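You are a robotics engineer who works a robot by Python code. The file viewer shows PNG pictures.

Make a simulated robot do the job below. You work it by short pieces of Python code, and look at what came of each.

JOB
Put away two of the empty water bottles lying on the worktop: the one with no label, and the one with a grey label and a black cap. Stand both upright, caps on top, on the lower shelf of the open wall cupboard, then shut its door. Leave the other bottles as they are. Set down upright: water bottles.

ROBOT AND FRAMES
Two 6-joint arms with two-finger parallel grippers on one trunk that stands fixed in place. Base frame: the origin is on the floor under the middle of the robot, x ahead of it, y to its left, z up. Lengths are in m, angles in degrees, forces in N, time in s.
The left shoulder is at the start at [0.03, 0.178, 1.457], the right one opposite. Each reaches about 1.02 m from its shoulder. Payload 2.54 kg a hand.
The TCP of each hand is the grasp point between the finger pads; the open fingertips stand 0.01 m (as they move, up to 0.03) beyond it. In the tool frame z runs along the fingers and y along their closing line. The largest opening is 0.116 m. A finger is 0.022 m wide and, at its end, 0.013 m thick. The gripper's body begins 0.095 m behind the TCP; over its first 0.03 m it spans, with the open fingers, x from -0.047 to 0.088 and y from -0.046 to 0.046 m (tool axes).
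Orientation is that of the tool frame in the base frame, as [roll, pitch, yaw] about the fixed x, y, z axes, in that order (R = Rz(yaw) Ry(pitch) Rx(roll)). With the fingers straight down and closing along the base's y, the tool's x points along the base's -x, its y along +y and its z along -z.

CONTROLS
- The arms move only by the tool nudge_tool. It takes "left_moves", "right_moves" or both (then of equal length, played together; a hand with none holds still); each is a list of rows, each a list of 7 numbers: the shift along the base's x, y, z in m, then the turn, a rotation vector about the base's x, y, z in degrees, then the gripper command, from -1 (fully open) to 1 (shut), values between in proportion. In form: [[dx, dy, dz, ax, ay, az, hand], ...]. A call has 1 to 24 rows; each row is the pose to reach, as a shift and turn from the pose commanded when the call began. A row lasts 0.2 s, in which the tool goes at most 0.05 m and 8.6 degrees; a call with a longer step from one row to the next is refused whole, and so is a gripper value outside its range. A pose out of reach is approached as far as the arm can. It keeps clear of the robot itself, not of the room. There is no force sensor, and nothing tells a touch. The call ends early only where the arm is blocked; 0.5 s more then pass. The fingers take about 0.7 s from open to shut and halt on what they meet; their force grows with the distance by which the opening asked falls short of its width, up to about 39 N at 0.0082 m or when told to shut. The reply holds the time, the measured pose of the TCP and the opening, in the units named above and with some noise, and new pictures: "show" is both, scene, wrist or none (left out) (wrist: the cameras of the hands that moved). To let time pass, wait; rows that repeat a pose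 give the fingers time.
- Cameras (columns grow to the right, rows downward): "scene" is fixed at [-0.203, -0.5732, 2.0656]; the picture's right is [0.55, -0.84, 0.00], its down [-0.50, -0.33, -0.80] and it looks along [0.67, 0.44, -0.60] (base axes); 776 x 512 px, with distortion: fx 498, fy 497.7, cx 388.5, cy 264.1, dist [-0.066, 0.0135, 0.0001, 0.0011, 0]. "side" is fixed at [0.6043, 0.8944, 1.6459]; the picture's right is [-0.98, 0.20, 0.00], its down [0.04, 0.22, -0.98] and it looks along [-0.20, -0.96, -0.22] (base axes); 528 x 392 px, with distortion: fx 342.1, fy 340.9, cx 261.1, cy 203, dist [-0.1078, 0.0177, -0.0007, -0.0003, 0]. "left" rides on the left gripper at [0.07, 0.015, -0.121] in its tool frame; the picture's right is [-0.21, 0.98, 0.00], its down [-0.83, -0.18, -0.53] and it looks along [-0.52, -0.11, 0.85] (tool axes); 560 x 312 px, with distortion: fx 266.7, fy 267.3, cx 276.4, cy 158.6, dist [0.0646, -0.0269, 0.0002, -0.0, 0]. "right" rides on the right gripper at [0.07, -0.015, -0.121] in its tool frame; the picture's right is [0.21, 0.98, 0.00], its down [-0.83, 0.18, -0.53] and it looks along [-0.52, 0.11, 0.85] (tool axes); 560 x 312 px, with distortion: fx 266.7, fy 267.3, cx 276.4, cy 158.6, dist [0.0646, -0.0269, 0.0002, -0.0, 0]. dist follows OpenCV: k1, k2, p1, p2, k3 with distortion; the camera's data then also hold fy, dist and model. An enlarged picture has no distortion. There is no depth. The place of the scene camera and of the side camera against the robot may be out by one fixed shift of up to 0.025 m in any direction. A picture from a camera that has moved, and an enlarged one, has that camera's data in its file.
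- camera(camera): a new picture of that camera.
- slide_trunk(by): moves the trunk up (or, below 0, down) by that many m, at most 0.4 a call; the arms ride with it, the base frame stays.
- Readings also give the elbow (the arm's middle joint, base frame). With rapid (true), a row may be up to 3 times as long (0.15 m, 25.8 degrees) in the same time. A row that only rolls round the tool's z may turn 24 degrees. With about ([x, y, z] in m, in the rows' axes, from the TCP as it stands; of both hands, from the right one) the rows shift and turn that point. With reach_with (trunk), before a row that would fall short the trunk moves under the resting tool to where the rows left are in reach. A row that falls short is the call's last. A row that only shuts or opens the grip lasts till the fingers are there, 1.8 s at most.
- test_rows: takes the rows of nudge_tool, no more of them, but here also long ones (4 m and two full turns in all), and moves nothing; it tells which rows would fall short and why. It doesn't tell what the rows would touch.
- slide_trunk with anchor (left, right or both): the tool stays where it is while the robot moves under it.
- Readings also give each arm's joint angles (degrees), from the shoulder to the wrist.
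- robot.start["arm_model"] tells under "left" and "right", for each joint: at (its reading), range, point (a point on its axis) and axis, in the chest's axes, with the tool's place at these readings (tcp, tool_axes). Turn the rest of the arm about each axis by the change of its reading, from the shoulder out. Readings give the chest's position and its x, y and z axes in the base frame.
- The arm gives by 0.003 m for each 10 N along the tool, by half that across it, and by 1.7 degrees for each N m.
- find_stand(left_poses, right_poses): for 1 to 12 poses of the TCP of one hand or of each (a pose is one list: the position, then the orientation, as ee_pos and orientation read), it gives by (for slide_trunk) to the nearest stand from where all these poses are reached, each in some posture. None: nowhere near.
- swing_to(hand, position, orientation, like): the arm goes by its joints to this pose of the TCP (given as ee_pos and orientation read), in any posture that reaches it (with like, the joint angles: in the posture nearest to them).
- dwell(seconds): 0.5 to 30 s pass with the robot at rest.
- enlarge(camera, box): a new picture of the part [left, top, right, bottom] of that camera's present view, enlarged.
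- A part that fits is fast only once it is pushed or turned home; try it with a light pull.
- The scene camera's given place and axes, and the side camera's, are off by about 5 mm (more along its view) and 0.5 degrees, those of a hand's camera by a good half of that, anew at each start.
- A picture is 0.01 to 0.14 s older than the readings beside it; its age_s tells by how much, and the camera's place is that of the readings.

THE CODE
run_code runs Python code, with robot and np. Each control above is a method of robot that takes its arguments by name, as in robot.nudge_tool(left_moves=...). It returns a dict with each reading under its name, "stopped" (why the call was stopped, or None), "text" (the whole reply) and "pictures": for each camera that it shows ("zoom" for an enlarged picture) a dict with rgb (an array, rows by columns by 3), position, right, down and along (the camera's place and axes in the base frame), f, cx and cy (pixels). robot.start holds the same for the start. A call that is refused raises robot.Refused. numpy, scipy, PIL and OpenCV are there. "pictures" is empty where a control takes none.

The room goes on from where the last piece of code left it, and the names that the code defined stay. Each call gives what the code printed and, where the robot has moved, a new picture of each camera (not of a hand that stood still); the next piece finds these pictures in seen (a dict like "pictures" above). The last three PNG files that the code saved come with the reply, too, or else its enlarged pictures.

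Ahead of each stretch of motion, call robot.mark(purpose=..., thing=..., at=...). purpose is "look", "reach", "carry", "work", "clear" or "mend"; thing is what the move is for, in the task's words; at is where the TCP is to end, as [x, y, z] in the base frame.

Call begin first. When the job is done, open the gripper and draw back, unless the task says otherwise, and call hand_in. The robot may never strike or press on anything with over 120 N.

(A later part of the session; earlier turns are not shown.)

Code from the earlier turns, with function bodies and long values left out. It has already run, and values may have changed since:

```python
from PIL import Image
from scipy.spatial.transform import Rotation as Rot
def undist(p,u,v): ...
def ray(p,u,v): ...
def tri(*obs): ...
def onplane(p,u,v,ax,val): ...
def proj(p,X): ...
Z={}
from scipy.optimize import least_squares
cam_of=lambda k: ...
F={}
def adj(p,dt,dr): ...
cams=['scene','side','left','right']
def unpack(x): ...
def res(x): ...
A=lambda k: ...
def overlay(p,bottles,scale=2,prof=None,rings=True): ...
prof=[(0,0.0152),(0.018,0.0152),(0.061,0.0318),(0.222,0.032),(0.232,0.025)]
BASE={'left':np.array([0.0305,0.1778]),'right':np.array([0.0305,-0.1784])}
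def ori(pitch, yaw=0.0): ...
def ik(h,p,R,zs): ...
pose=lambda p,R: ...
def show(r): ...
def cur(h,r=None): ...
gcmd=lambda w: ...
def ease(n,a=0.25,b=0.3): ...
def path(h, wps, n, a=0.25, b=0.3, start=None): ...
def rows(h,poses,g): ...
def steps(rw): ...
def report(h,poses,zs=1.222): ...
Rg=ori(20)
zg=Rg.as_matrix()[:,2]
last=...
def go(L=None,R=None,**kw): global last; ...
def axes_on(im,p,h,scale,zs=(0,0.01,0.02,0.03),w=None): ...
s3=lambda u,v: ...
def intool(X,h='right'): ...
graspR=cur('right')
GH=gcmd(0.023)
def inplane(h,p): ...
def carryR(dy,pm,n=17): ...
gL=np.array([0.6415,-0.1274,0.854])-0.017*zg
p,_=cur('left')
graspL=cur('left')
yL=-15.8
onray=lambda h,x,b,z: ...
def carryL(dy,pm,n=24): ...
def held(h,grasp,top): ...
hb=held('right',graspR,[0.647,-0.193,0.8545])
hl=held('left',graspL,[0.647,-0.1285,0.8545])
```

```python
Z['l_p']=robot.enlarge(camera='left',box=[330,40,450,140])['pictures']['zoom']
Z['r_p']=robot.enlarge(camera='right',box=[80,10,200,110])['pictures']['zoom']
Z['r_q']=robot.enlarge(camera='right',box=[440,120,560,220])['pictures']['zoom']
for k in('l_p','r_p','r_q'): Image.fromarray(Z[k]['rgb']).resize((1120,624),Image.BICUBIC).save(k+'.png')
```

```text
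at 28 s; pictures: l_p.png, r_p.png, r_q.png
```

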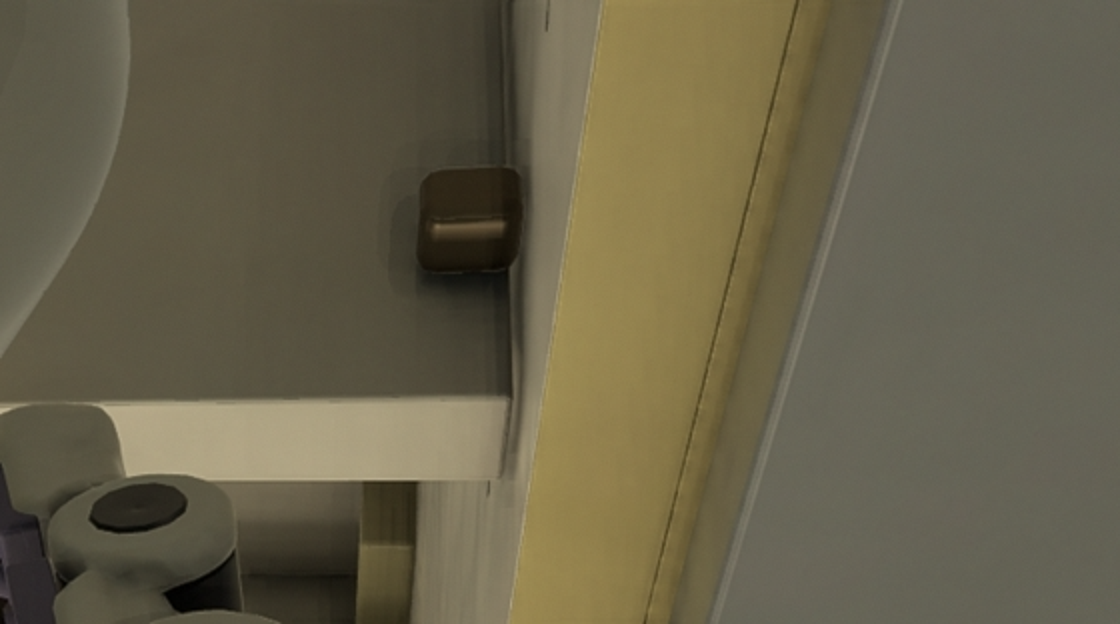

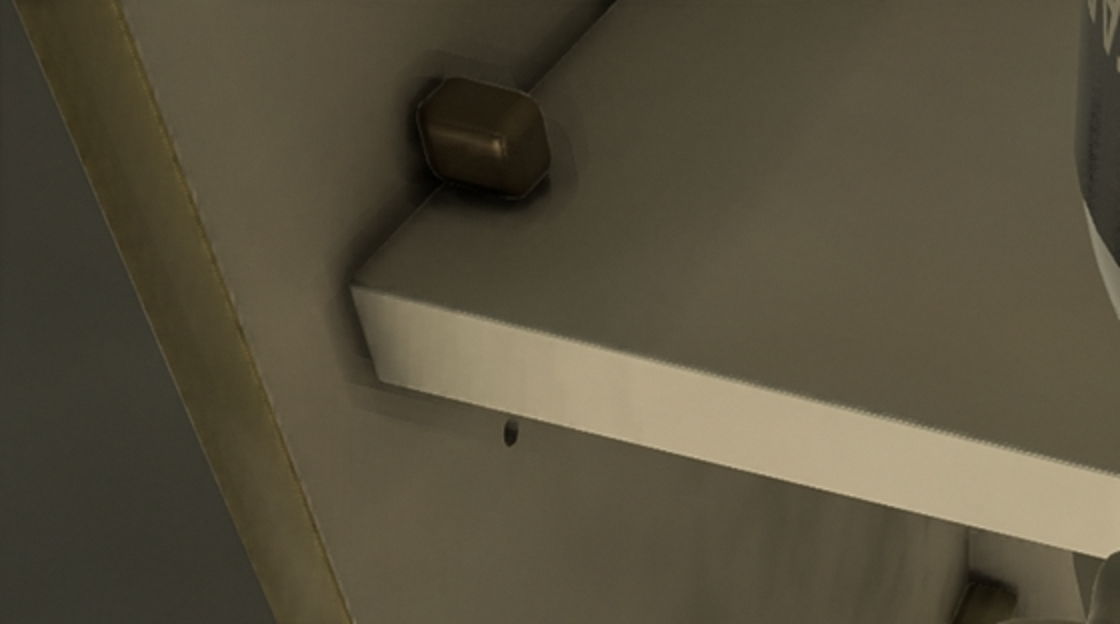

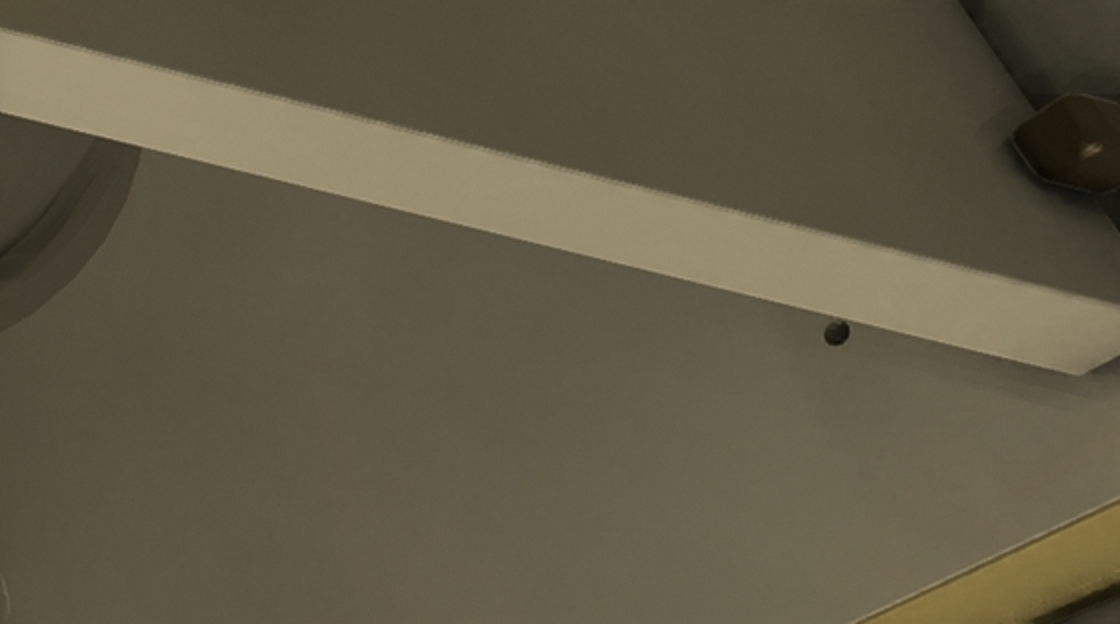

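```python
sc=lambda u,v,s:((u+.5)/s-.5,(v+.5)/s-.5)
E=lambda p,o:(np.array(p),Rot.from_euler('xyz',o,degrees=True))
HP={'l0':E([0.3639,0.0179,1.8293],[180,0,-180]),'r0':E([0.2721,-0.2427,1.8081],[-180,-0.1,180]),
 'li':E([0.5791,0.0107,1.0316],[179.9,20,179.8]),'ri':E([0.6134,-0.1897,0.9242],[-179.9,19.7,179.8]),
 'rn':E([0.5891,-0.2086,1.8049],[0,70.5,-3]),'lo':cur('left'),'ro':cur('right'),'lm':graspL}
pic_hp={'l_b':'l0','l_c':'l0','r_b':'r0','r_c':'r0','l_i':'li','r_i':'ri','l_p':'lo','r_p':'ro','r_q':'ro','l_o':'lo'}
F2=dict(F)
F2['upLb']=[('l_p',)+sc(511,397,2),('s_h',254,222)]
F2['upLt']=[('l_p',)+sc(500,480,2),('r_q',)+sc(1081,375,2),('s_h',252,159)]
F2['flG']=[('r_i',)+s3(779,320),('l_i',)+s3(591,457)]
F2['flN']=[('r_i',)+s3(1260,415),('l_i',)+s3(912,377)]
# screws: (pic,u,v,handpose,xindex,ysign,zindex)
SC=[('side_o',*s3(1188,301),'lo',0,1,0),('side_o',*s3(1316,347),'lo',0,1,1),('side_o',*s3(1146,437),'lo',1,1,0),('side_o',*s3(1273,483),'lo',1,1,1),
 ('side_n',*s3(1240,275),'rn',0,1,0),('side_n',*s3(1357,321),'rn',0,1,1),('side_n',*s3(1201,397),'rn',1,1,0),('side_n',*s3(1318,442),'rn',1,1,1),
 ('s_o',*sc(534,485,2),'lo',0,-1,0),('s_o',*sc(456,540,2),'lo',0,-1,1),('s_o',*sc(569,572,2),'lo',1,-1,0),('s_o',*sc(494,626,2),'lo',1,-1,1),
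 ('s_e',486,202,'r0',1,-1,1),('s_e',485,378,'r0',1,-1,0),
 ('side_i',*sc(649,16,2),'li',0,1,1),('side_i',*sc(772,45,2),'li',1,1,1),('side_i',*sc(608,133,2),'li',0,1,0),('side_i',*sc(730,160,2),'li',1,1,0),('side_i',*sc(456,117,2),'ri',0,1,0),
 ('side_m',157,77,'lm',0,1,1),('side_m',216,90,'lm',1,1,1),('side_m',148,128,'lm',0,1,0),('side_m',206,141,'lm',1,1,0)]
names2=list(F2);hps=list(HP)
def unpack2(x):
    i=0
    def take(n):
        nonlocal i;i+=n;return x[i-n:i]
    return dict(sh=take(3),c={c:take(6) for c in cams},hp={k:take(6) for k in hps},sx=take(2),sy=take(1),sz=take(2),P=take(3*len(names2)).reshape(-1,3))
def cam2(k,U,hp=None):
    c=cam_of(k);e=U['c'][c]
    if c in('scene','side'): return adj(Z[k],e[:3]+U['sh'],e[3:])
    key=pic_hp.get(k);Ph,Rh=hp or HP[key];n_=U['hp'][key] if hp is None else np.zeros(6)
    return adj(Z[k],Rh.apply(e[:3])+n_[:3],Rh.apply(e[3:])+n_[3:])
def res2(x,verbose=False):
    U=unpack2(x);r=list(U['sh']/0.014)
    for i,c in enumerate(cams): r+=list(U['c'][c][:3]/(0.004 if i<2 else 0.002))+list(U['c'][c][3:]/np.radians(0.35 if i<2 else 0.25))
    for k in hps: r+=list(U['hp'][k][:3]/0.0008)+list(U['hp'][k][3:]/np.radians(0.12))
    PP=dict(zip(names2,U['P']))
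    for n_ in names2:
        for k,u,v in F2[n_]:
            e=proj(cam2(k,U),PP[n_])[0]-[u,v];r+=list(e/1.5)
            if verbose and np.abs(e).max()>2: print(n_,k,e.round(1))
    for k,u,v,hk,ix,sy,iz in SC:
        Ph,Rh=HP[hk];X=Ph+U['hp'][hk][:3]+Rh.apply([U['sx'][ix],sy*U['sy'][0],U['sz'][iz]])
        e=proj(cam2(k,U),X)[0]-[u,v];r+=list(e/1.5)
        if verbose and np.abs(e).max()>2: print('screw',k,hk,e.round(1))
    r.append((PP['upLb'][1]+0.001-PP['inL'][1])/0.001)
    r+=list((PP['upLb'][:2]-PP['upLt'][:2])/0.0005)
    r.append((PP['cap0'][2]-PP['flG'][2])/0.001);r.append((PP['cap1'][2]-PP['flN'][2])/0.001)
    r.append((PP['cap0'][1]-PP['flG'][1])/0.001);r.append((PP['cap1'][1]-PP['flN'][1])/0.001)
    return np.array(r)
x0=np.concatenate([np.zeros(27+6*len(hps)),[-0.013,0.022,0.04,-0.105,-0.138]]+[tri(*[(A(k),u,v) for k,u,v in F2[n_]])[0] for n_ in names2])
sol2=least_squares(res2,x0,loss='soft_l1',x_scale=0.001,max_nfev=60);U=unpack2(sol2.x);res2(sol2.x,True)
print(sol2.cost,U['sh'].round(4),U['sx'],U['sy'],U['sz'])
for c in cams: print(c,U['c'][c][:3].round(4),np.degrees(U['c'][c][3:]).round(2))
for k in hps: print(k,U['hp'][k][:3].round(4))
for n_,X in zip(names2,U['P']): print(n_,X.round(4))
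A2=lambda k,hp=None:cam2(k,U,hp)
print('left cap top (scene)',onplane(A2('s_o'),*sc(752,283,2),0,0.606))
print('left base',onplane(A2('side_o'),*s3(780,1076),1,0.0172+0.022),'right base',onplane(A2('side_n'),*s3(812,985),1,-0.2095+0.022))
print('left cap top(side)',onplane(A2('side_o'),*s3(676,185),1,0.0172),'right cap top',onplane(A2('side_n'),*s3(712,138),1,-0.2095))
for nm,k,y,pts in(('L','side_o',0.0172,[(624,445),(860,445),(668,1050),(893,1050)]),('R','side_n',-0.2095,[(666,380),(889,380),(702,960),(922,960)])):
    q=np.array([onplane(A2(k),*s3(*p_),1,y) for p_ in pts]);a=(q[0]+q[1])/2;b=(q[2]+q[3])/2;print(nm,a,b,'tilt',np.degrees(np.arctan2(a[0]-b[0],a[2]-b[2])))
```

```text
screw side_m lm [8.8 5.4]
screw side_m lm [-0.3  2.4]
screw side_m lm [-6.2 -3.2]
26.16171408470703 [ 0.0105  0.0037 -0.0032] [-0.01732207  0.01683132] [0.04179685] [-0.11021154 -0.14451078]
scene [-0.0005  0.0006  0.002 ] [-0.25 -0.12 -0.58]
side [ 0.0012 -0.0003 -0.0023] [0.04 0.02 0.19]
left [ 0.0011  0.0002 -0.    ] [ 0.04 -0.16 -0.03]
right [-0.0018  0.0003  0.005 ] [-0.09 -0.08 -0.04]
l0 [ 0. -0. -0.]
r0 [ 0.0001 -0.     -0.0002]
li [-0.0002  0.0002 -0.0006]
ri [-0.0004  0.0001 -0.0002]
rn [ 0.0002 -0.0001 -0.0003]
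lo [-0.0002  0.0003  0.0004]
ro [ 0.0001 -0.0002  0.0002]
lm [ 0.0004 -0.0004  0.001 ]
cap0 [ 0.6419 -0.1933  0.8497]
cap1 [ 0.6414 -0.1278  0.8504]
cap2 [ 0.6388 -0.062   0.8505]
cap3 [0.6372 0.0044 0.8525]
cap4 [0.6377 0.0692 0.8544]
cap5 [0.6359 0.1345 0.8556]
cap6 [0.6334 0.2002 0.8559]
cap7 [0.6311 0.2678 0.8478]
inL [0.6697 0.0827 1.5519]
outL [0.6692 0.1026 1.5343]
plug [0.9702 0.2473 1.1248]
blue [0.972  0.0667 1.1259]
doorfree_low_in [ 0.184  -0.3446  1.5317]
doorfree_up_in [ 0.1826 -0.3449  1.5736]
upLb [0.6898 0.0815 1.8539]
upLt [0.6899 0.0815 1.8693]
flG [ 0.6315 -0.1938  0.8496]
flN [ 0.6296 -0.1272  0.8507]
left cap top (scene) [0.606  0.0151 1.8153]
left base [0.6047 0.0392 1.5859] right base [ 0.6053 -0.1875  1.5916]
left cap top(side) [0.6218 0.0172 1.8158] right cap top [ 0.6227 -0.2095  1.8223]
L [0.60735 0.0172  1.7517 ] [0.60375 0.0172  1.59165] tilt 1.2885350288097825
R [ 0.6075  -0.2095   1.75875] [ 0.6046  -0.2095   1.59775] tilt 1.0319241880107395
at 28 s; pictures: none, as the robot has not moved
```

```python
n=9
eL=np.array([0.740,0.001,1.7655]);oL=ori(110.3,-9)
eR=np.array([0.740,-0.2165,1.766]);oR=ori(110.4,-3.1)
pl=path('left',[([0.70,0.006,1.792],ori(110.1,-10.5)),(eL+[-0.003,0,0.016],oL),(eL,oL)],n,0.25,0.6)
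pr=path('right',[([0.70,-0.2143,1.795],ori(110.2,-3.1)),(eR+[-0.003,0,0.016],oR),(eR,oR)],n,0.25,0.6)
report('left',pl);report('right',pr)
robot.mark(purpose='carry',thing='both water bottles, to the lower shelf',at=eL.tolist())
go(L=rows('left',pl,GH),R=rows('right',pr,GH))
Z['s_r']=robot.enlarge(camera='scene',box=[320,50,430,200])['pictures']['zoom']
P_,R_=cur('left');hl=(P_+R_.apply(HP['lo'][1].inv().apply(np.array([0.6075,0.016,1.8153])-HP['lo'][0])),np.array([0,0,1.]));print(hl)
prof2=[(0,0.0152),(0.22,0.032),(hl[0][2]-1.552,0.025)]
Image.fromarray(overlay(A2('s_r'),[hl],2,prof2)).save('o1.png')
```

```text
l [0.599 0.02  1.798] w [0.376 0.082 1.718] e [-0.    0.19  1.57] [-15.4  -5.5  63.8   0.4 -19.2]
l [0.62  0.017 1.798] w [0.397 0.075 1.717] e [0.02 0.18 1.58] [-15.7  -2.3  64.4  -3.8 -19.5]
l [0.651 0.013 1.796] w [0.426 0.064 1.714] e [0.05 0.17 1.58] [-16.1   2.7  64.9  -9.  -20. ]
l [0.682 0.008 1.794] w [0.456 0.054 1.71 ] e [0.08 0.16 1.57] [-16.3   7.8  65.  -13.4 -20.6]
l [0.708 0.005 1.791] w [0.482 0.045 1.707] e [0.1  0.16 1.57] [-16.4  12.3  64.8 -16.5 -21.1]
l [0.728 0.002 1.787] w [0.502 0.039 1.702] e [0.12 0.15 1.56] [-16.4  15.7  64.7 -18.6 -21.4]
l [7.390e-01 1.000e-03 1.777e+00] w [0.512 0.037 1.692] e [0.13 0.15 1.56] [-16.3  16.9  66.2 -19.  -21.5]
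l [7.400e-01 1.000e-03 1.768e+00] w [0.513 0.037 1.683] e [0.13 0.15 1.56] [-16.3  16.4  68.  -18.9 -21.5]
l [7.400e-01 1.000e-03 1.765e+00] w [0.513 0.037 1.681] e [0.13 0.15 1.56] [-16.3  16.2  68.6 -18.9 -21.5]
r [ 0.596 -0.209  1.805] w [ 0.365 -0.197  1.723] e [-0.02 -0.18  1.57] [ -3.2  -8.8  62.3  -1.1 -19.5]
r [ 0.618 -0.21   1.804] w [ 0.387 -0.198  1.722] e [-0.   -0.18  1.57] [ -3.1  -5.5  63.1  -0.6 -19.6]
r [ 0.65  -0.211  1.802] w [ 0.419 -0.199  1.718] e [ 0.03 -0.18  1.58] [ -3.1  -0.6  64.1  -0.2 -19.9]
r [ 0.681 -0.213  1.798] w [ 0.452 -0.201  1.714] e [ 0.06 -0.18  1.57] [ -3.1   4.3  64.8   0.1 -20.1]
r [ 0.708 -0.215  1.794] w [ 0.478 -0.202  1.709] e [ 0.08 -0.18  1.57] [ -3.1   8.5  65.2   0.1 -20.2]
r [ 0.728 -0.216  1.788] w [ 0.499 -0.204  1.703] e [ 0.1  -0.18  1.57] [ -3.1  11.7  65.6   0.  -20.4]
r [ 0.738 -0.216  1.778] w [ 0.509 -0.204  1.693] e [ 0.11 -0.18  1.57] [ -3.1  12.8  67.3   0.1 -20.4]
r [ 0.74  -0.216  1.769] w [ 0.511 -0.204  1.684] e [ 0.11 -0.18  1.57] [ -3.1  12.4  69.1   0.1 -20.4]
r [ 0.74  -0.216  1.766] w [ 0.511 -0.204  1.681] e [ 0.11 -0.18  1.57] [ -3.1  12.2  69.8   0.1 -20.4]
steps (np.float64(0.0314), np.float64(1.66))
steps (np.float64(0.032), np.float64(0.26))
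every row is in reach
{'stopped': None, 'clock': 30.9, 'left_ee_pos': [0.7389, 0.0005, 1.7688], 'left_orientation': [0.1, 69.7, -8.7], 'left_grip_width': 0.0301, 'left_joint angles': [-16.5, 15.6, 0.0, 67.8, 19.5, -21.8, -21.0], 'left_elbow': [0.119, 0.1529, 1.5624], 'right_ee_pos': [0.7409, -0.2186, 1.7644], 'right_orientation': [0.4, 69.7, -3.0], 'right_grip_width': 0.03, 'right_joint angles': [3.2, 11.8, 0.0, 69.6, 0.1, -20.6, 0.0], 'right_elbow': [0.1052, -0.1827, 1.5677], "left joints allow a turn about the tool's z of": [150.0, -190.0], "right joints allow a turn about the tool's z of": [170.0, -170.0], 'trunk travel left (down, up)': [-0.27, 0.27], 'chest position': [0.0036, -0.0009, 1.2213]}
(array([ 0.75447314, -0.00271485,  1.78593424]), array([0., 0., 1.]))
at 31 s; pictures: scene, right, left, side, o1.png
```

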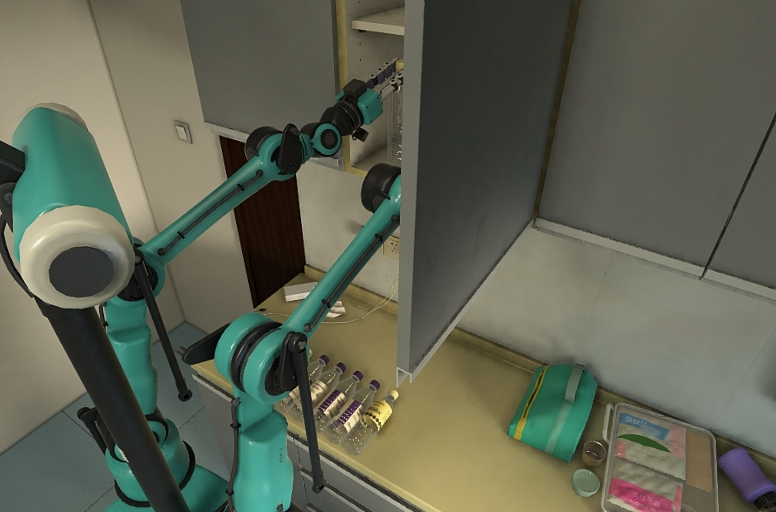

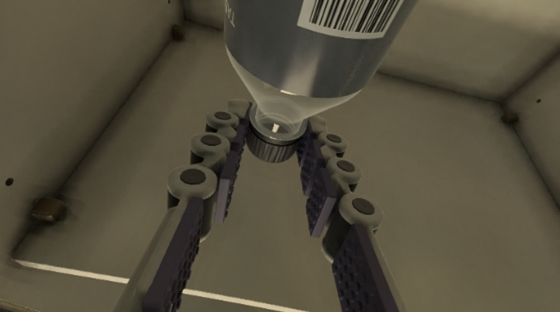

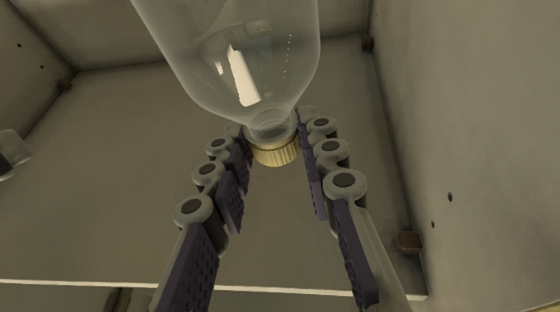

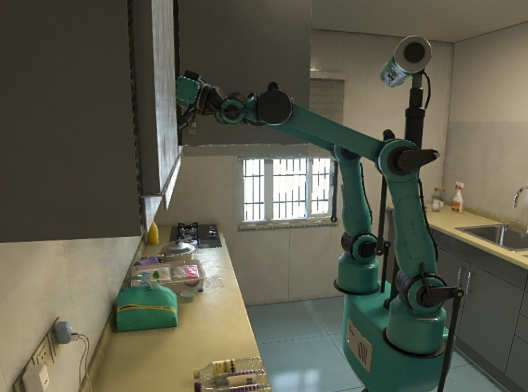

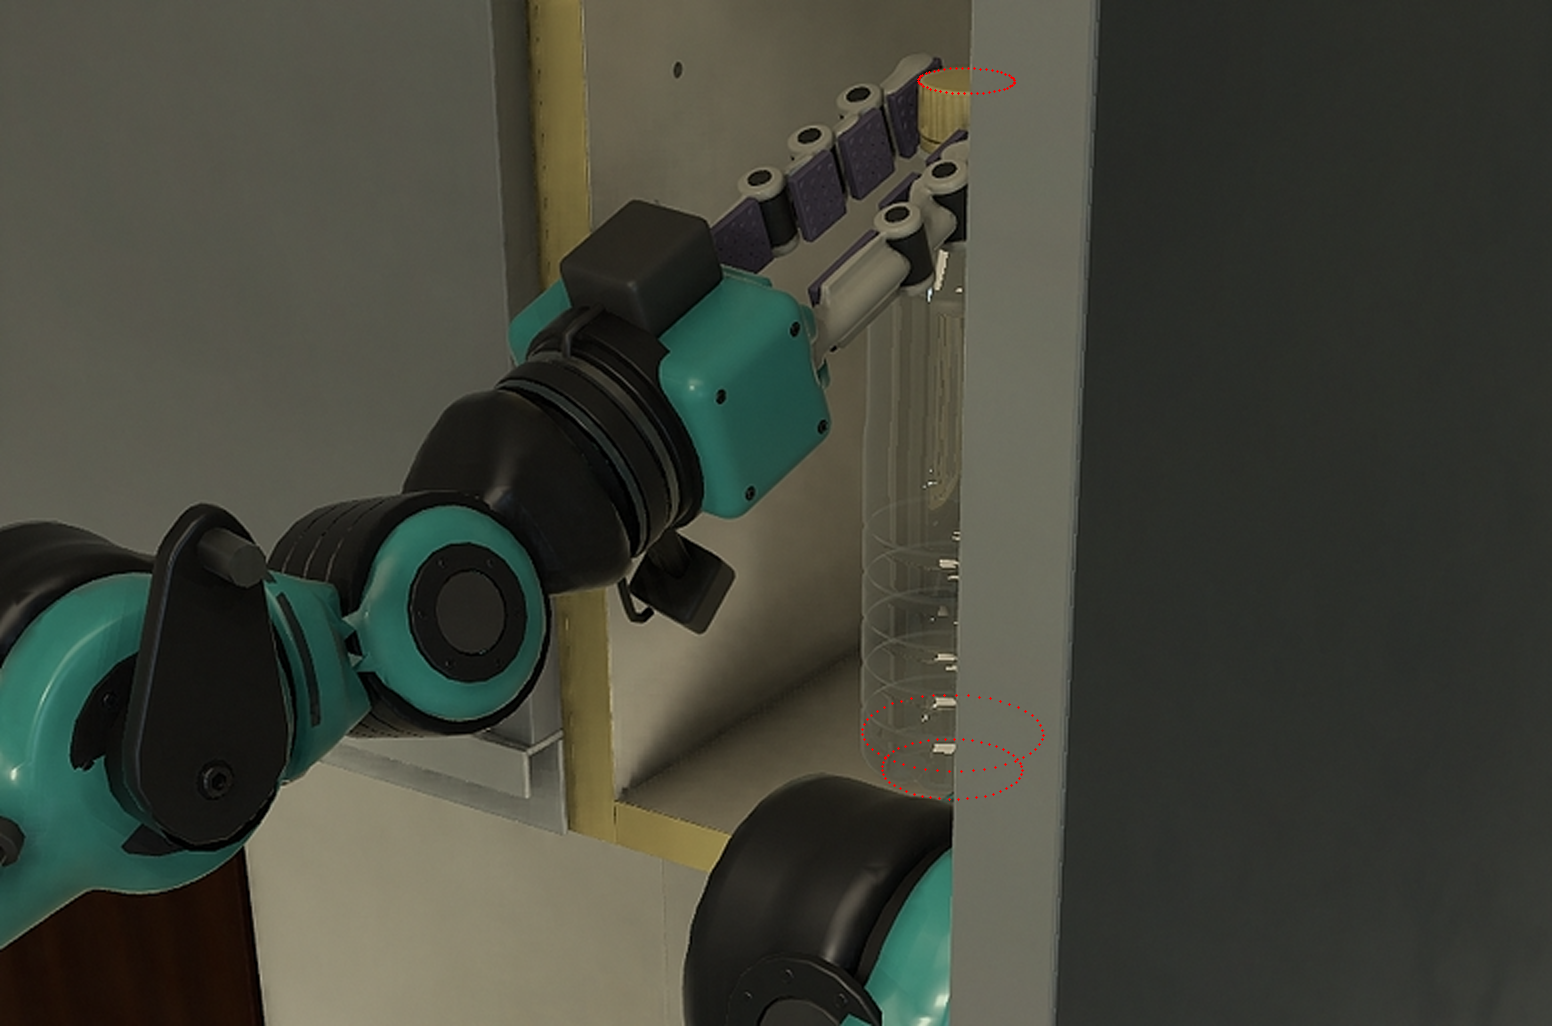

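```python
Z['l_s0']=robot.enlarge(camera='left',box=[165,30,395,200])['pictures']['zoom']
Z['r_s0']=robot.enlarge(camera='right',box=[170,30,400,200])['pictures']['zoom']
robot.mark(purpose='clear',thing='both water bottles',at=[0.74,0.001,1.765])
LL=[[0,0,-0.0035,0,0,0,g] for g in(GH,gcmd(0.036),gcmd(0.05),gcmd(0.05))]
RR=[[0,0,-0.001,0,0,0,g] for g in(GH,GH,gcmd(0.036),gcmd(0.05))]
go(L=LL,R=RR)
Z['l_s']=robot.enlarge(camera='left',box=[165,30,395,200])['pictures']['zoom']
Z['r_s']=robot.enlarge(camera='right',box=[170,30,400,200])['pictures']['zoom']
Z['s_s']=robot.enlarge(camera='scene',box=[320,50,430,200])['pictures']['zoom']
Image.fromarray(np.vstack([np.hstack([Z['l_s0']['rgb'],Z['l_s']['rgb']]),np.hstack([Z['r_s0']['rgb'],Z['r_s']['rgb']])])).save('o2.png')
Image.fromarray(overlay(A2('s_s'),[hl],2,prof2)).save('o1.png')
```

```text
steps (np.float64(0.0035), np.float64(0.0))
steps (np.float64(0.001), np.float64(0.0))
every row is in reach
{'stopped': None, 'clock': 32.8, 'left_ee_pos': [0.7373, 0.0004, 1.7641], 'left_orientation': [-0.3, 69.6, -9.3], 'left_grip_width': 0.0501, 'left_joint angles': [-16.5, 15.0, 0.0, 68.9, 19.6, -21.9, -20.8], 'left_elbow': [0.1197, 0.1536, 1.5619], 'right_ee_pos': [0.741, -0.2188, 1.7641], 'right_orientation': [0.1, 69.5, -3.2], 'right_grip_width': 0.0499, 'right_joint angles': [3.2, 11.7, 0.0, 69.9, 0.1, -20.6, -0.1], 'right_elbow': [0.0991, -0.1797, 1.5707], "left joints allow a turn about the tool's z of": [150.0, -190.0], "right joints allow a turn about the tool's z of": [170.0, -170.0], 'trunk travel left (down, up)': [-0.27, 0.27], 'chest position': [0.0036, -0.0009, 1.2213]}
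at 33 s; pictures: scene, right, left, side, o2.png, o1.png
```

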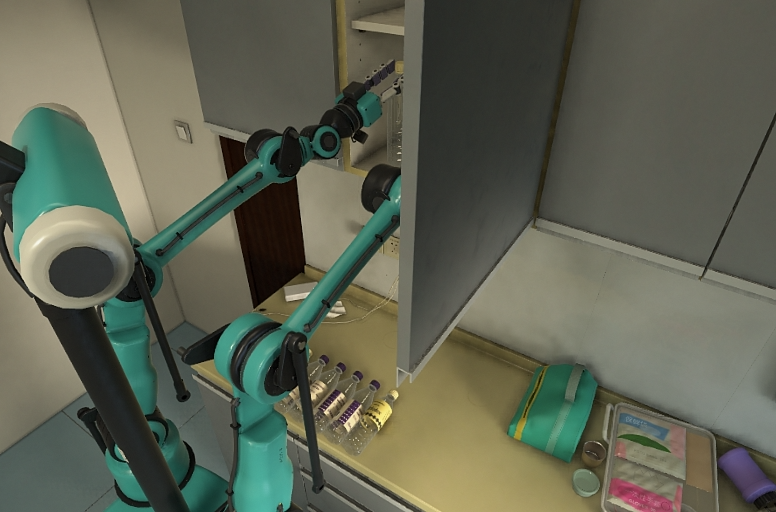

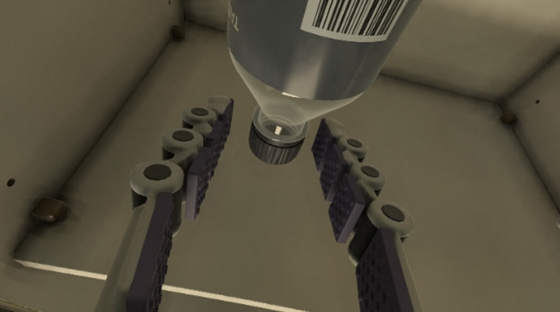

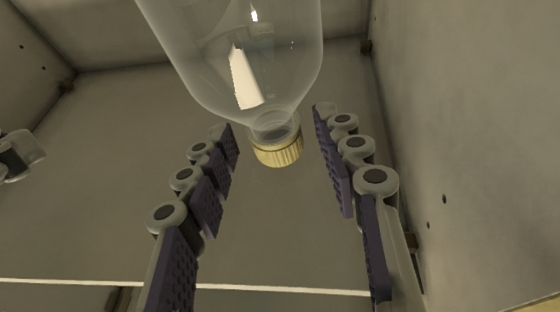

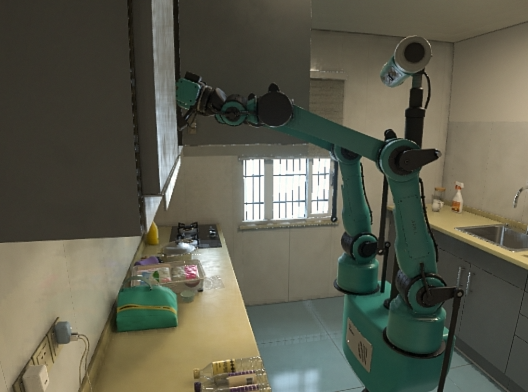

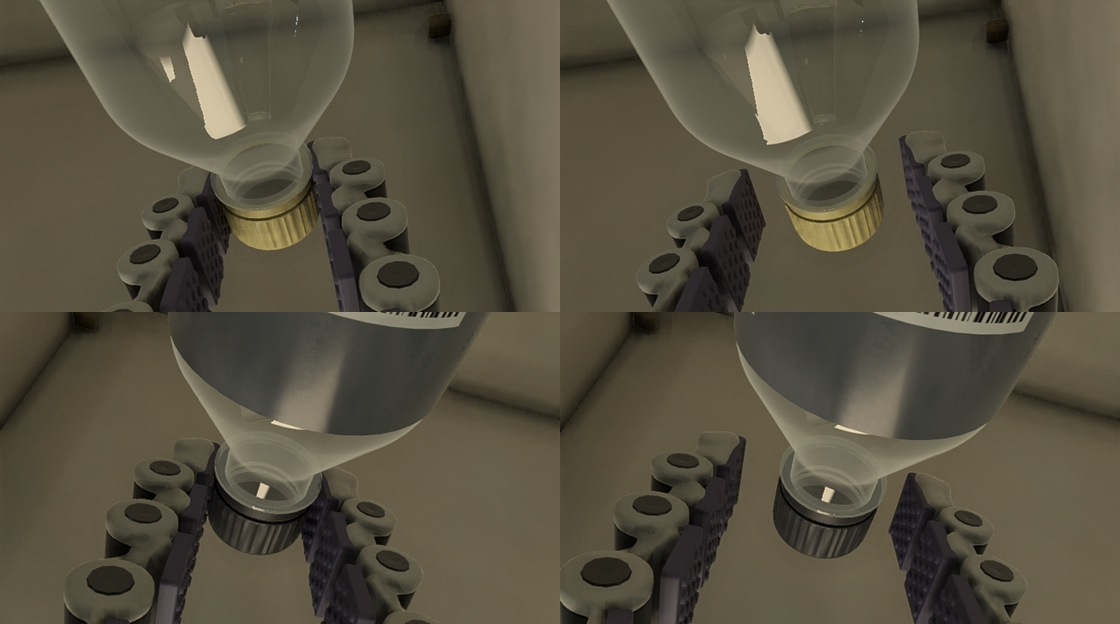

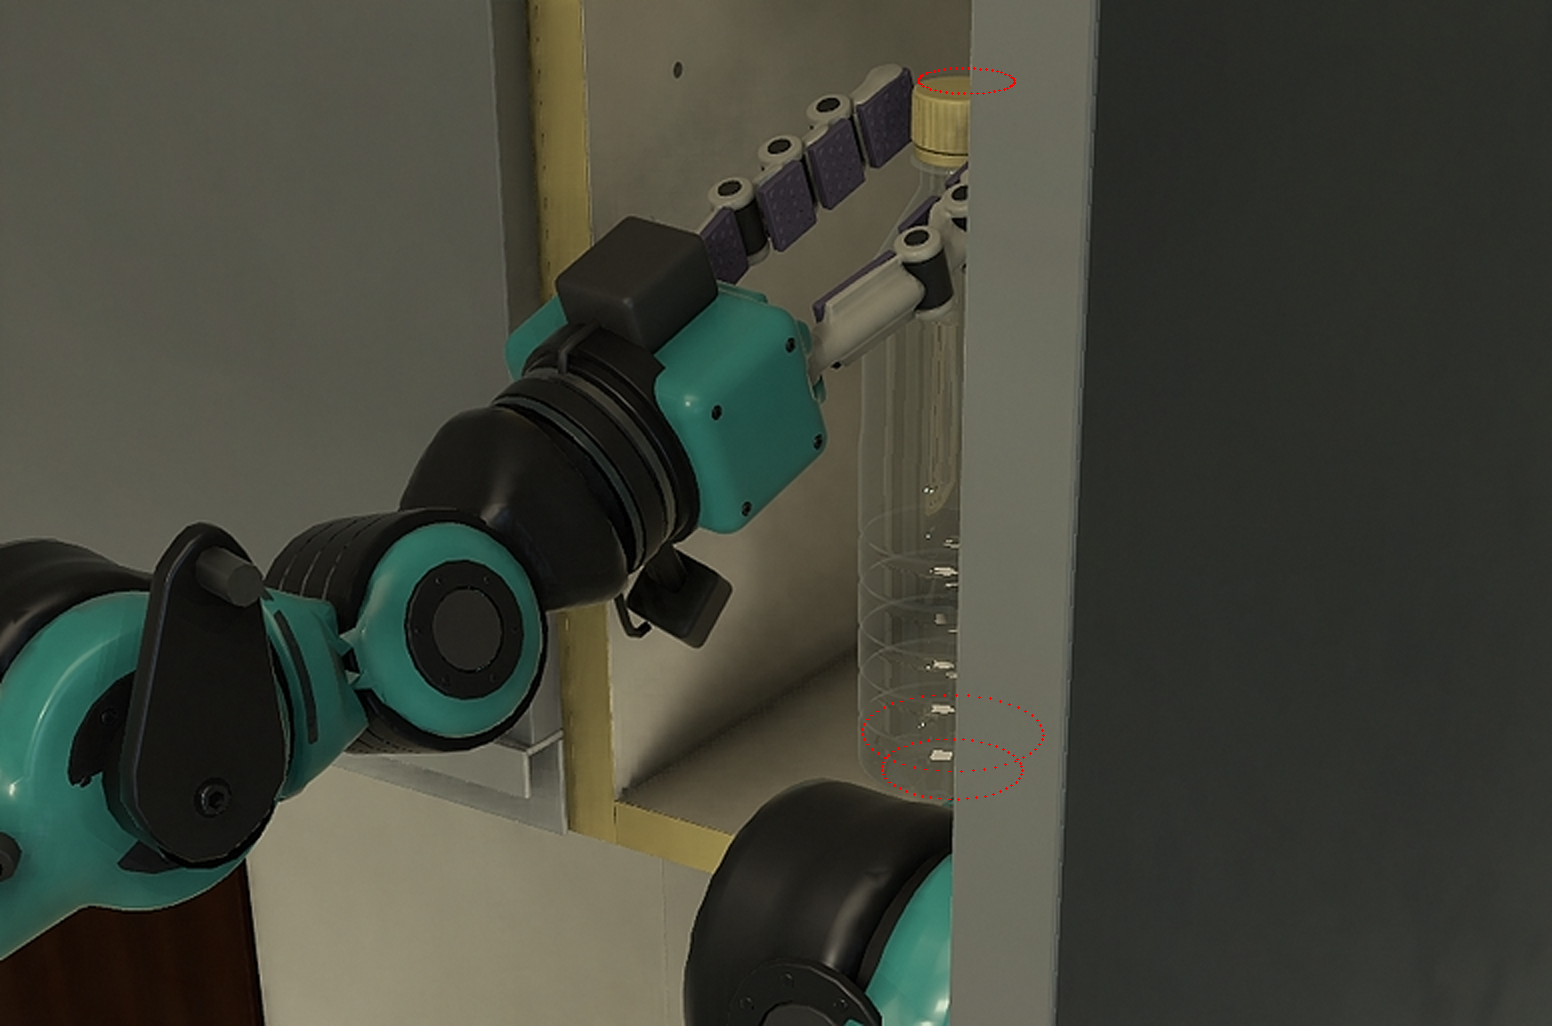

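```python
n=11
pL,RL=cur('left');pR,RR_=cur('right')
dL=np.array([np.cos(np.radians(-9.3)),np.sin(np.radians(-9.3)),0]);dR=np.array([np.cos(np.radians(-3.2)),np.sin(np.radians(-3.2)),0])
endL=np.array([0.52,0.25,1.70])
pl=path('left',[(pL-0.06*dL,RL),(pL-0.145*dL+[0,0.004,-0.004],RL),([0.545,0.11,1.74],ori(110,-4)),(endL,ori(110,inplane('left',endL)))],n,0.3,0.25)
pr=path('right',[(pR-0.06*dR,RR_),(pR-0.125*dR+[0,0,-0.012],RR_),([0.575,-0.21,1.66],ori(112,-3.3))],n,0.3,0.25)
report('left',pl);report('right',pr)
gr=np.interp(np.arange(n),[0,6,10],[gcmd(0.05),gcmd(0.05),gcmd(0.002)])
gl=np.interp(np.arange(n),[0,6,10],[gcmd(0.05),gcmd(0.05),-1])
robot.mark(purpose='clear',thing='both water bottles',at=[0.575,-0.21,1.66])
go(L=rows('left',pl,gl),R=rows('right',pr,gr))
Z['s_t']=robot.enlarge(camera='scene',box=[320,50,430,200])['pictures']['zoom']
print('door free outer',onplane(A2('s_d'),216,443,2,1.5736),'hinge end',onplane(A2('s_d'),514,66,2,1.5736),'neigh R',onplane(A2('s_d'),523,68,2,1.5736),onplane(A2('s_0'),705,268,2,1.5736),'neigh L',onplane(A2('s_c'),229,318,2,1.5736))
```

```text
l [0.73  0.002 1.764] w [0.503 0.037 1.679] e [0.11 0.15 1.56] [-16.6  14.2  69.6 -19.5 -21.7]
l [0.707 0.005 1.764] w [0.481 0.041 1.679] e [0.09 0.16 1.57] [-16.9  10.2  70.5 -20.4 -21.8]
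l [0.67  0.011 1.764] w [0.444 0.047 1.679] e [0.05 0.17 1.57] [-17.5   3.9  71.4 -21.8 -22. ]
l [0.623 0.019 1.762] w [0.396 0.055 1.677] e [0.01 0.19 1.57] [-18.6  -4.   71.7 -24.1 -22.5]
l [0.579 0.04  1.757] w [0.352 0.074 1.672] e [-0.04  0.2   1.57] [-17.8 -11.7  71.5 -23.6 -22.3]
l [0.555 0.082 1.747] w [0.326 0.106 1.663] e [-0.07  0.2   1.56] [-13.7 -17.3  71.5 -20.3 -21.5]
l [0.54  0.127 1.735] w [0.31  0.138 1.652] e [-0.1   0.2   1.55] [ -8.1 -21.3  72.1 -14.3 -20.7]
l [0.529 0.173 1.723] w [0.298 0.169 1.639] e [-0.11  0.18  1.54] [ -1.9 -24.1  73.2  -8.  -20.2]
l [0.522 0.215 1.71 ] w [0.292 0.196 1.627] e [-0.12  0.17  1.54] [  3.9 -25.5  74.8  -2.9 -20. ]
l [0.52  0.241 1.703] w [0.292 0.211 1.619] e [-0.12  0.16  1.54] [  7.3 -25.7  76.1  -0.6 -20. ]
l [0.52 0.25 1.7 ] w [0.292 0.216 1.616] e [-0.12  0.16  1.54] [  8.4 -25.6  76.6   0.  -20. ]
r [ 0.737 -0.219  1.764] w [ 0.507 -0.205  1.678] e [ 0.1  -0.18  1.57] [ -3.2  11.5  70.4   0.2 -20.5]
r [ 0.723 -0.218  1.764] w [ 0.494 -0.205  1.678] e [ 0.09 -0.18  1.57] [ -3.2   9.1  70.8   0.2 -20.5]
r [ 0.701 -0.217  1.764] w [ 0.472 -0.203  1.678] e [ 0.06 -0.18  1.57] [ -3.2   5.4  71.4   0.2 -20.5]
r [ 0.673 -0.215  1.764] w [ 0.444 -0.202  1.678] e [ 0.03 -0.18  1.58] [ -3.2   0.6  71.7   0.2 -20.5]
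r [ 0.644 -0.213  1.76 ] w [ 0.415 -0.2    1.674] e [ 0.   -0.18  1.57] [ -3.2  -4.1  72.2   0.2 -20.5]
r [ 0.617 -0.212  1.752] w [ 0.387 -0.199  1.666] e [-0.02 -0.18  1.57] [ -3.2  -8.9  73.1   0.2 -20.5]
r [ 0.596 -0.211  1.732] w [ 0.367 -0.198  1.646] e [-0.05 -0.17  1.57] [ -3.3 -13.   76.    0.1 -20.7]
r [ 0.584 -0.21   1.706] w [ 0.356 -0.197  1.618] e [-0.07 -0.17  1.56] [ -3.3 -15.8  80.2   0.  -21.2]
r [ 0.577 -0.21   1.681] w [ 0.35  -0.197  1.591] e [-0.07 -0.17  1.56] [ -3.3 -17.3  84.5  -0.1 -21.6]
r [ 0.575 -0.21   1.665] w [ 0.348 -0.197  1.574] e [-0.08 -0.17  1.56] [ -3.3 -17.7  87.3  -0.1 -21.9]
r [ 0.575 -0.21   1.66 ] w [ 0.348 -0.197  1.568] e [-0.08 -0.17  1.56] [ -3.3 -17.8  88.3  -0.1 -22. ]
steps (np.float64(0.0493), np.float64(3.9))
steps (np.float64(0.0289), np.float64(0.45))
every row is in reach
{'stopped': None, 'clock': 36.5, 'left_ee_pos': [0.5198, 0.2529, 1.6995], 'left_orientation': [1.0, 69.9, 9.4], 'left_grip_width': 0.1163, 'left_joint angles': [9.1, -25.9, 0.0, 76.5, -2.0, -20.2, 1.7], 'left_elbow': [-0.1217, 0.1542, 1.5409], 'right_ee_pos': [0.5734, -0.2097, 1.6613], 'right_orientation': [0.7, 68.0, -2.5], 'right_grip_width': 0.0, 'right_joint angles': [3.3, -18.3, 0.0, 87.9, 0.0, -22.1, 0.3], 'right_elbow': [-0.0807, -0.1738, 1.5592], "left joints allow a turn about the tool's z of": [170.0, -170.0], "right joints allow a turn about the tool's z of": [170.0, -170.0], 'trunk travel left (down, up)': [-0.27, 0.27], 'chest position': [0.0014, -0.0007, 1.2226]}
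door free outer [ 0.1841 -0.3639  1.5736] hinge end [ 0.6443 -0.3657  1.5736] neigh R [ 0.6452 -0.3727  1.5736] [ 0.6463 -0.6688  1.5736] neigh L [0.6485 0.1031 1.5736]
at 37 s; pictures: scene, right, left, side, 153_zoom.png
```

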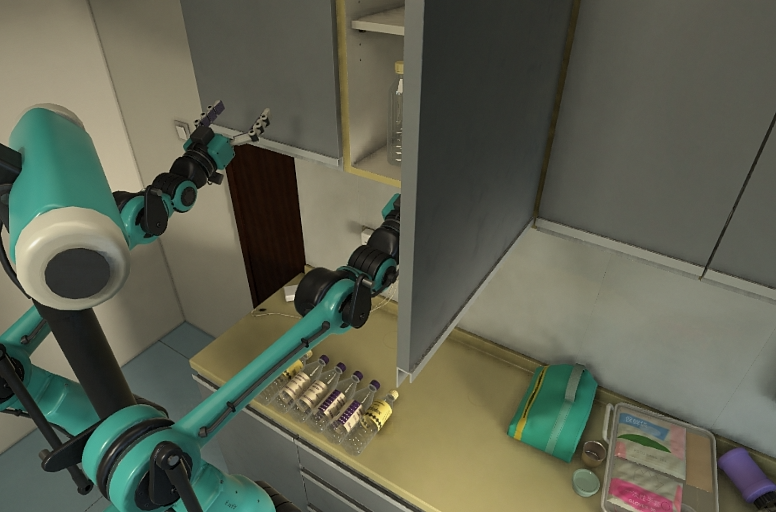

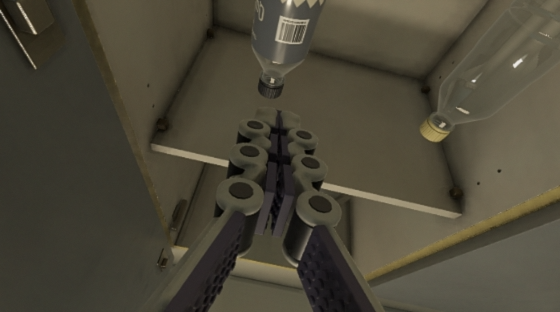

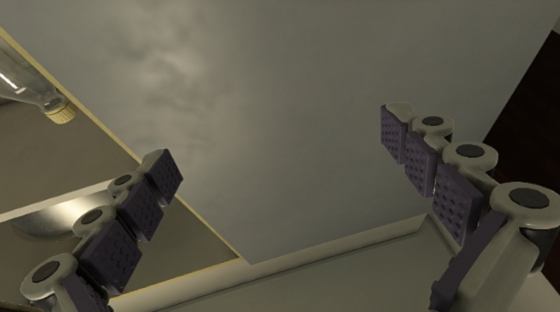

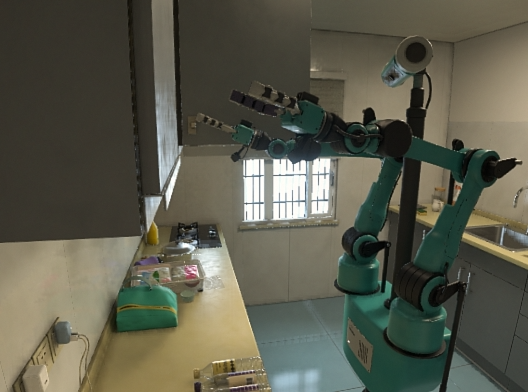

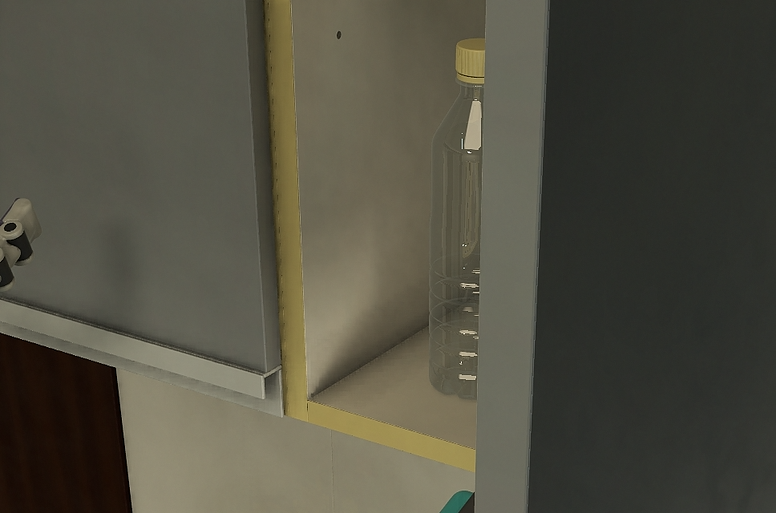

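```python
PIV=np.array([0.6455,-0.365]);RHO=0.29
def handpts(p,R):
    pts=[(sx*0.011,sy*0.013,0.029) for sx in(-1,1) for sy in(-1,1)]
    pts+=[(sx*0.014,sy*0.022,z) for sx in(-1,1) for sy in(-1,1) for z in(0.003,-0.025,-0.05)]
    pts+=[(sx*0.012,sy*0.04,-0.09) for sx in(-1,1) for sy in(-1,1)]
    pts+=[(x,sy*0.046,z) for x in(-0.026,0.026) for sy in(-1,1) for z in(-0.097,-0.155)]
    pts+=[(-0.047,sy*0.022,z) for sy in(-1,1) for z in(-0.105,-0.145)]
    pts+=[(x,y,z) for x in(0.06,0.095) for y in(-0.035,0.005) for z in(-0.11,-0.15)]
    return p+R.apply(pts)
def boxd(X,lo,hi): return np.linalg.norm(np.maximum(0,np.maximum(np.array(lo)-X,X-np.array(hi))),axis=-1)
def doord(X,phi):
    f=np.radians(phi);d=np.array([-np.sin(f),np.cos(f)]);n_=np.array([-np.cos(f),-np.sin(f)]);Q=np.atleast_2d(X)
    Y=np.stack([(Q[:,:2]-PIV)@d,(Q[:,:2]-PIV)@n_,Q[:,2]],1);return boxd(Y,[0,-0.021,1.53],[0.466,0,2.3])
def clear(p,R,phi,zs):
    k=ik('right',p,R,zs);H=handpts(p,R);fa=np.linspace(k['e'],k['f'],12)
    return dict(fing=round(doord(H[:16],phi).min(),3),body=round(doord(H[16:],phi).min(),3),cup=round(boxd(H,[0.645,-2,1.53],[1,2,2.3]).min(),3),
      wrist=round(min(doord(k['w'],phi)[0]-0.06,doord(k['f']+[0,0,0.06],phi)[0]-0.07),3),fore=round(doord(fa,phi).min()-0.05,3),elb=round(doord(k['e'],phi)[0]-0.1,3),q=k['q'].tolist())
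def pushpose(phi,extra=0.):
    f=np.radians(phi);d=np.array([-np.sin(f),np.cos(f),0]);n_=np.array([-np.cos(f),-np.sin(f),0])
    R=ori(152,np.interp(phi,[0,90],[8,55]))
    tips=R.apply([(sx*0.009,sy*0.011,0.0265) for sx in(-1,1) for sy in(-1,1)])
    lead=(tips@-n_).max()+0.002
    c=np.array([*PIV,1.622])+RHO*d
    t=R.apply([0,0,0.028]);t=t-(t@n_)*n_
    return c-t+n_*(lead-extra),R
zs2=1.102
st=(cur('right')[0]+[0,0,-0.12],cur('right')[1])
def transfer(start=None):
    pp,Rp=pushpose(90,-0.012)
    return path('right',[([0.56,-0.25,1.462],ori(128,-3)),([0.50,-0.36,1.443],ori(144,12)),([0.42,-0.44,1.48],ori(151,35)),([0.368,-0.437,1.565],ori(152,51)),(pp,Rp)],15,0.2,0.25,start=start)
for p,R in transfer(st): print(p.round(3),{k:(float(v) if k!='q' else v) for k,v in clear(p,R,90,zs2).items()})
for phi in range(90,-1,-10):
    p,R=pushpose(phi);print(phi,p.round(3),{k:(float(v) if k!='q' else v) for k,v in clear(p,R,phi,zs2).items()})
print(robot.find_stand(right_poses=[pose(*pushpose(f)) for f in(90,70,60,45,30,0)]+[pose(*q) for q in transfer(st)[2:14:2]])['text'])
```

```text
[ 0.573 -0.211  1.534] {'fing': 0.11, 'body': 0.093, 'cup': 0.04, 'wrist': 0.085, 'fore': 0.128, 'elb': 0.222, 'q': [-3.7, -17.7, 90.3, -1.1, -23.3]}
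[ 0.572 -0.218  1.512] {'fing': 0.104, 'body': 0.094, 'cup': 0.044, 'wrist': 0.092, 'fore': 0.144, 'elb': 0.216, 'q': [-4.9, -16.3, 97.1, -3.5, -27.0]}
[ 0.566 -0.234  1.478] {'fing': 0.097, 'body': 0.109, 'cup': 0.066, 'wrist': 0.114, 'fore': 0.163, 'elb': 0.196, 'q': [-7.7, -12.3, 108.6, -7.1, -33.5]}
[ 0.554 -0.263  1.457] {'fing': 0.081, 'body': 0.123, 'cup': 0.087, 'wrist': 0.136, 'fore': 0.166, 'elb': 0.166, 'q': [-12.8, -6.2, 118.8, -11.7, -42.0]}
[ 0.535 -0.302  1.448] {'fing': 0.06, 'body': 0.128, 'cup': 0.106, 'wrist': 0.144, 'fore': 0.155, 'elb': 0.14, 'q': [-21.0, -0.9, 124.9, -19.8, -51.2]}
[ 0.513 -0.341  1.444] {'fing': 0.057, 'body': 0.14, 'cup': 0.125, 'wrist': 0.151, 'fore': 0.139, 'elb': 0.113, 'q': [-28.9, 4.2, 128.6, -25.3, -60.6]}
[ 0.488 -0.377  1.444] {'fing': 0.056, 'body': 0.147, 'cup': 0.146, 'wrist': 0.158, 'fore': 0.124, 'elb': 0.091, 'q': [-36.1, 8.1, 130.0, -28.2, -69.4]}
[ 0.462 -0.41   1.453] {'fing': 0.056, 'body': 0.149, 'cup': 0.166, 'wrist': 0.157, 'fore': 0.112, 'elb': 0.076, 'q': [-42.0, 10.8, 128.8, -29.1, -77.0]}
[ 0.437 -0.434  1.468] {'fing': 0.062, 'body': 0.148, 'cup': 0.186, 'wrist': 0.152, 'fore': 0.105, 'elb': 0.07, 'q': [-46.4, 12.0, 126.2, -29.0, -83.4]}
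[ 0.411 -0.44   1.489] {'fing': 0.055, 'body': 0.137, 'cup': 0.208, 'wrist': 0.138, 'fore': 0.103, 'elb': 0.077, 'q': [-49.3, 10.6, 122.5, -28.8, -88.5]}
[ 0.389 -0.439  1.526] {'fing': 0.048, 'body': 0.112, 'cup': 0.23, 'wrist': 0.108, 'fore': 0.097, 'elb': 0.093, 'q': [-51.2, 7.5, 115.8, -28.2, -92.9]}
[ 0.369 -0.437  1.563] {'fing': 0.046, 'body': 0.088, 'cup': 0.25, 'wrist': 0.078, 'fore': 0.086, 'elb': 0.108, 'q': [-52.6, 4.8, 109.2, -27.4, -96.2]}
[ 0.356 -0.422  1.585] {'fing': 0.03, 'body': 0.064, 'cup': 0.257, 'wrist': 0.053, 'fore': 0.08, 'elb': 0.127, 'q': [-52.5, 1.4, 105.5, -27.0, -97.5]}
[ 0.35  -0.407  1.594] {'fing': 0.016, 'body': 0.048, 'cup': 0.26, 'wrist': 0.038, 'fore': 0.078, 'elb': 0.142, 'q': [-51.9, -1.2, 103.8, -27.0, -97.7]}
[ 0.348 -0.402  1.597] {'fing': 0.01, 'body': 0.042, 'cup': 0.261, 'wrist': 0.034, 'fore': 0.077, 'elb': 0.147, 'q': [-51.6, -2.0, 103.2, -27.0, -97.7]}
90 [ 0.348 -0.39   1.597] {'fing': 0.0, 'body': 0.033, 'cup': 0.261, 'wrist': 0.028, 'fore': 0.08, 'elb': 0.156, 'q': [-50.6, -3.6, 103.1, -27.1, -97.2]}
80 [ 0.349 -0.338  1.597] {'fing': 0.0, 'body': 0.037, 'cup': 0.259, 'wrist': 0.041, 'fore': 0.088, 'elb': 0.163, 'q': [-45.4, -11.7, 101.9, -27.9, -92.4]}
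70 [ 0.359 -0.288  1.597] {'fing': 0.0, 'body': 0.04, 'cup': 0.25, 'wrist': 0.063, 'fore': 0.113, 'elb': 0.195, 'q': [-37.6, -18.2, 100.1, -27.8, -86.3]}
60 [ 0.378 -0.239  1.597] {'fing': 0.0, 'body': 0.043, 'cup': 0.232, 'wrist': 0.094, 'fore': 0.15, 'elb': 0.244, 'q': [-27.4, -21.9, 98.7, -26.0, -79.3]}
50 [ 0.405 -0.195  1.597] {'fing': 0.0, 'body': 0.046, 'cup': 0.208, 'wrist': 0.127, 'fore': 0.18, 'elb': 0.305, 'q': [-16.2, -21.9, 98.6, -22.3, -72.6]}
40 [ 0.439 -0.156  1.597] {'fing': 0.0, 'body': 0.048, 'cup': 0.177, 'wrist': 0.142, 'fore': 0.204, 'elb': 0.364, 'q': [-6.2, -18.4, 100.0, -17.0, -67.4]}
30 [ 0.479 -0.124  1.597] {'fing': 0.0, 'body': 0.051, 'cup': 0.139, 'wrist': 0.143, 'fore': 0.22, 'elb': 0.414, 'q': [1.3, -12.4, 101.7, -11.4, -64.3]}
20 [ 0.525 -0.1    1.597] {'fing': 0.0, 'body': 0.054, 'cup': 0.094, 'wrist': 0.143, 'fore': 0.228, 'elb': 0.449, 'q': [6.2, -4.9, 103.0, -6.4, -62.7]}
10 [ 0.573 -0.084  1.597] {'fing': 0.0, 'body': 0.053, 'cup': 0.047, 'wrist': 0.143, 'fore': 0.231, 'elb': 0.461, 'q': [9.0, 2.9, 103.1, -2.3, -62.1]}
0 [ 0.622 -0.077  1.597] {'fing': 0.0, 'body': 0.05, 'cup': 0.0, 'wrist': 0.143, 'fore': 0.229, 'elb': 0.456, 'q': [10.2, 10.7, 102.1, 1.1, -62.0]}
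by: 0.0
at 37 s; pictures: scene, side
```

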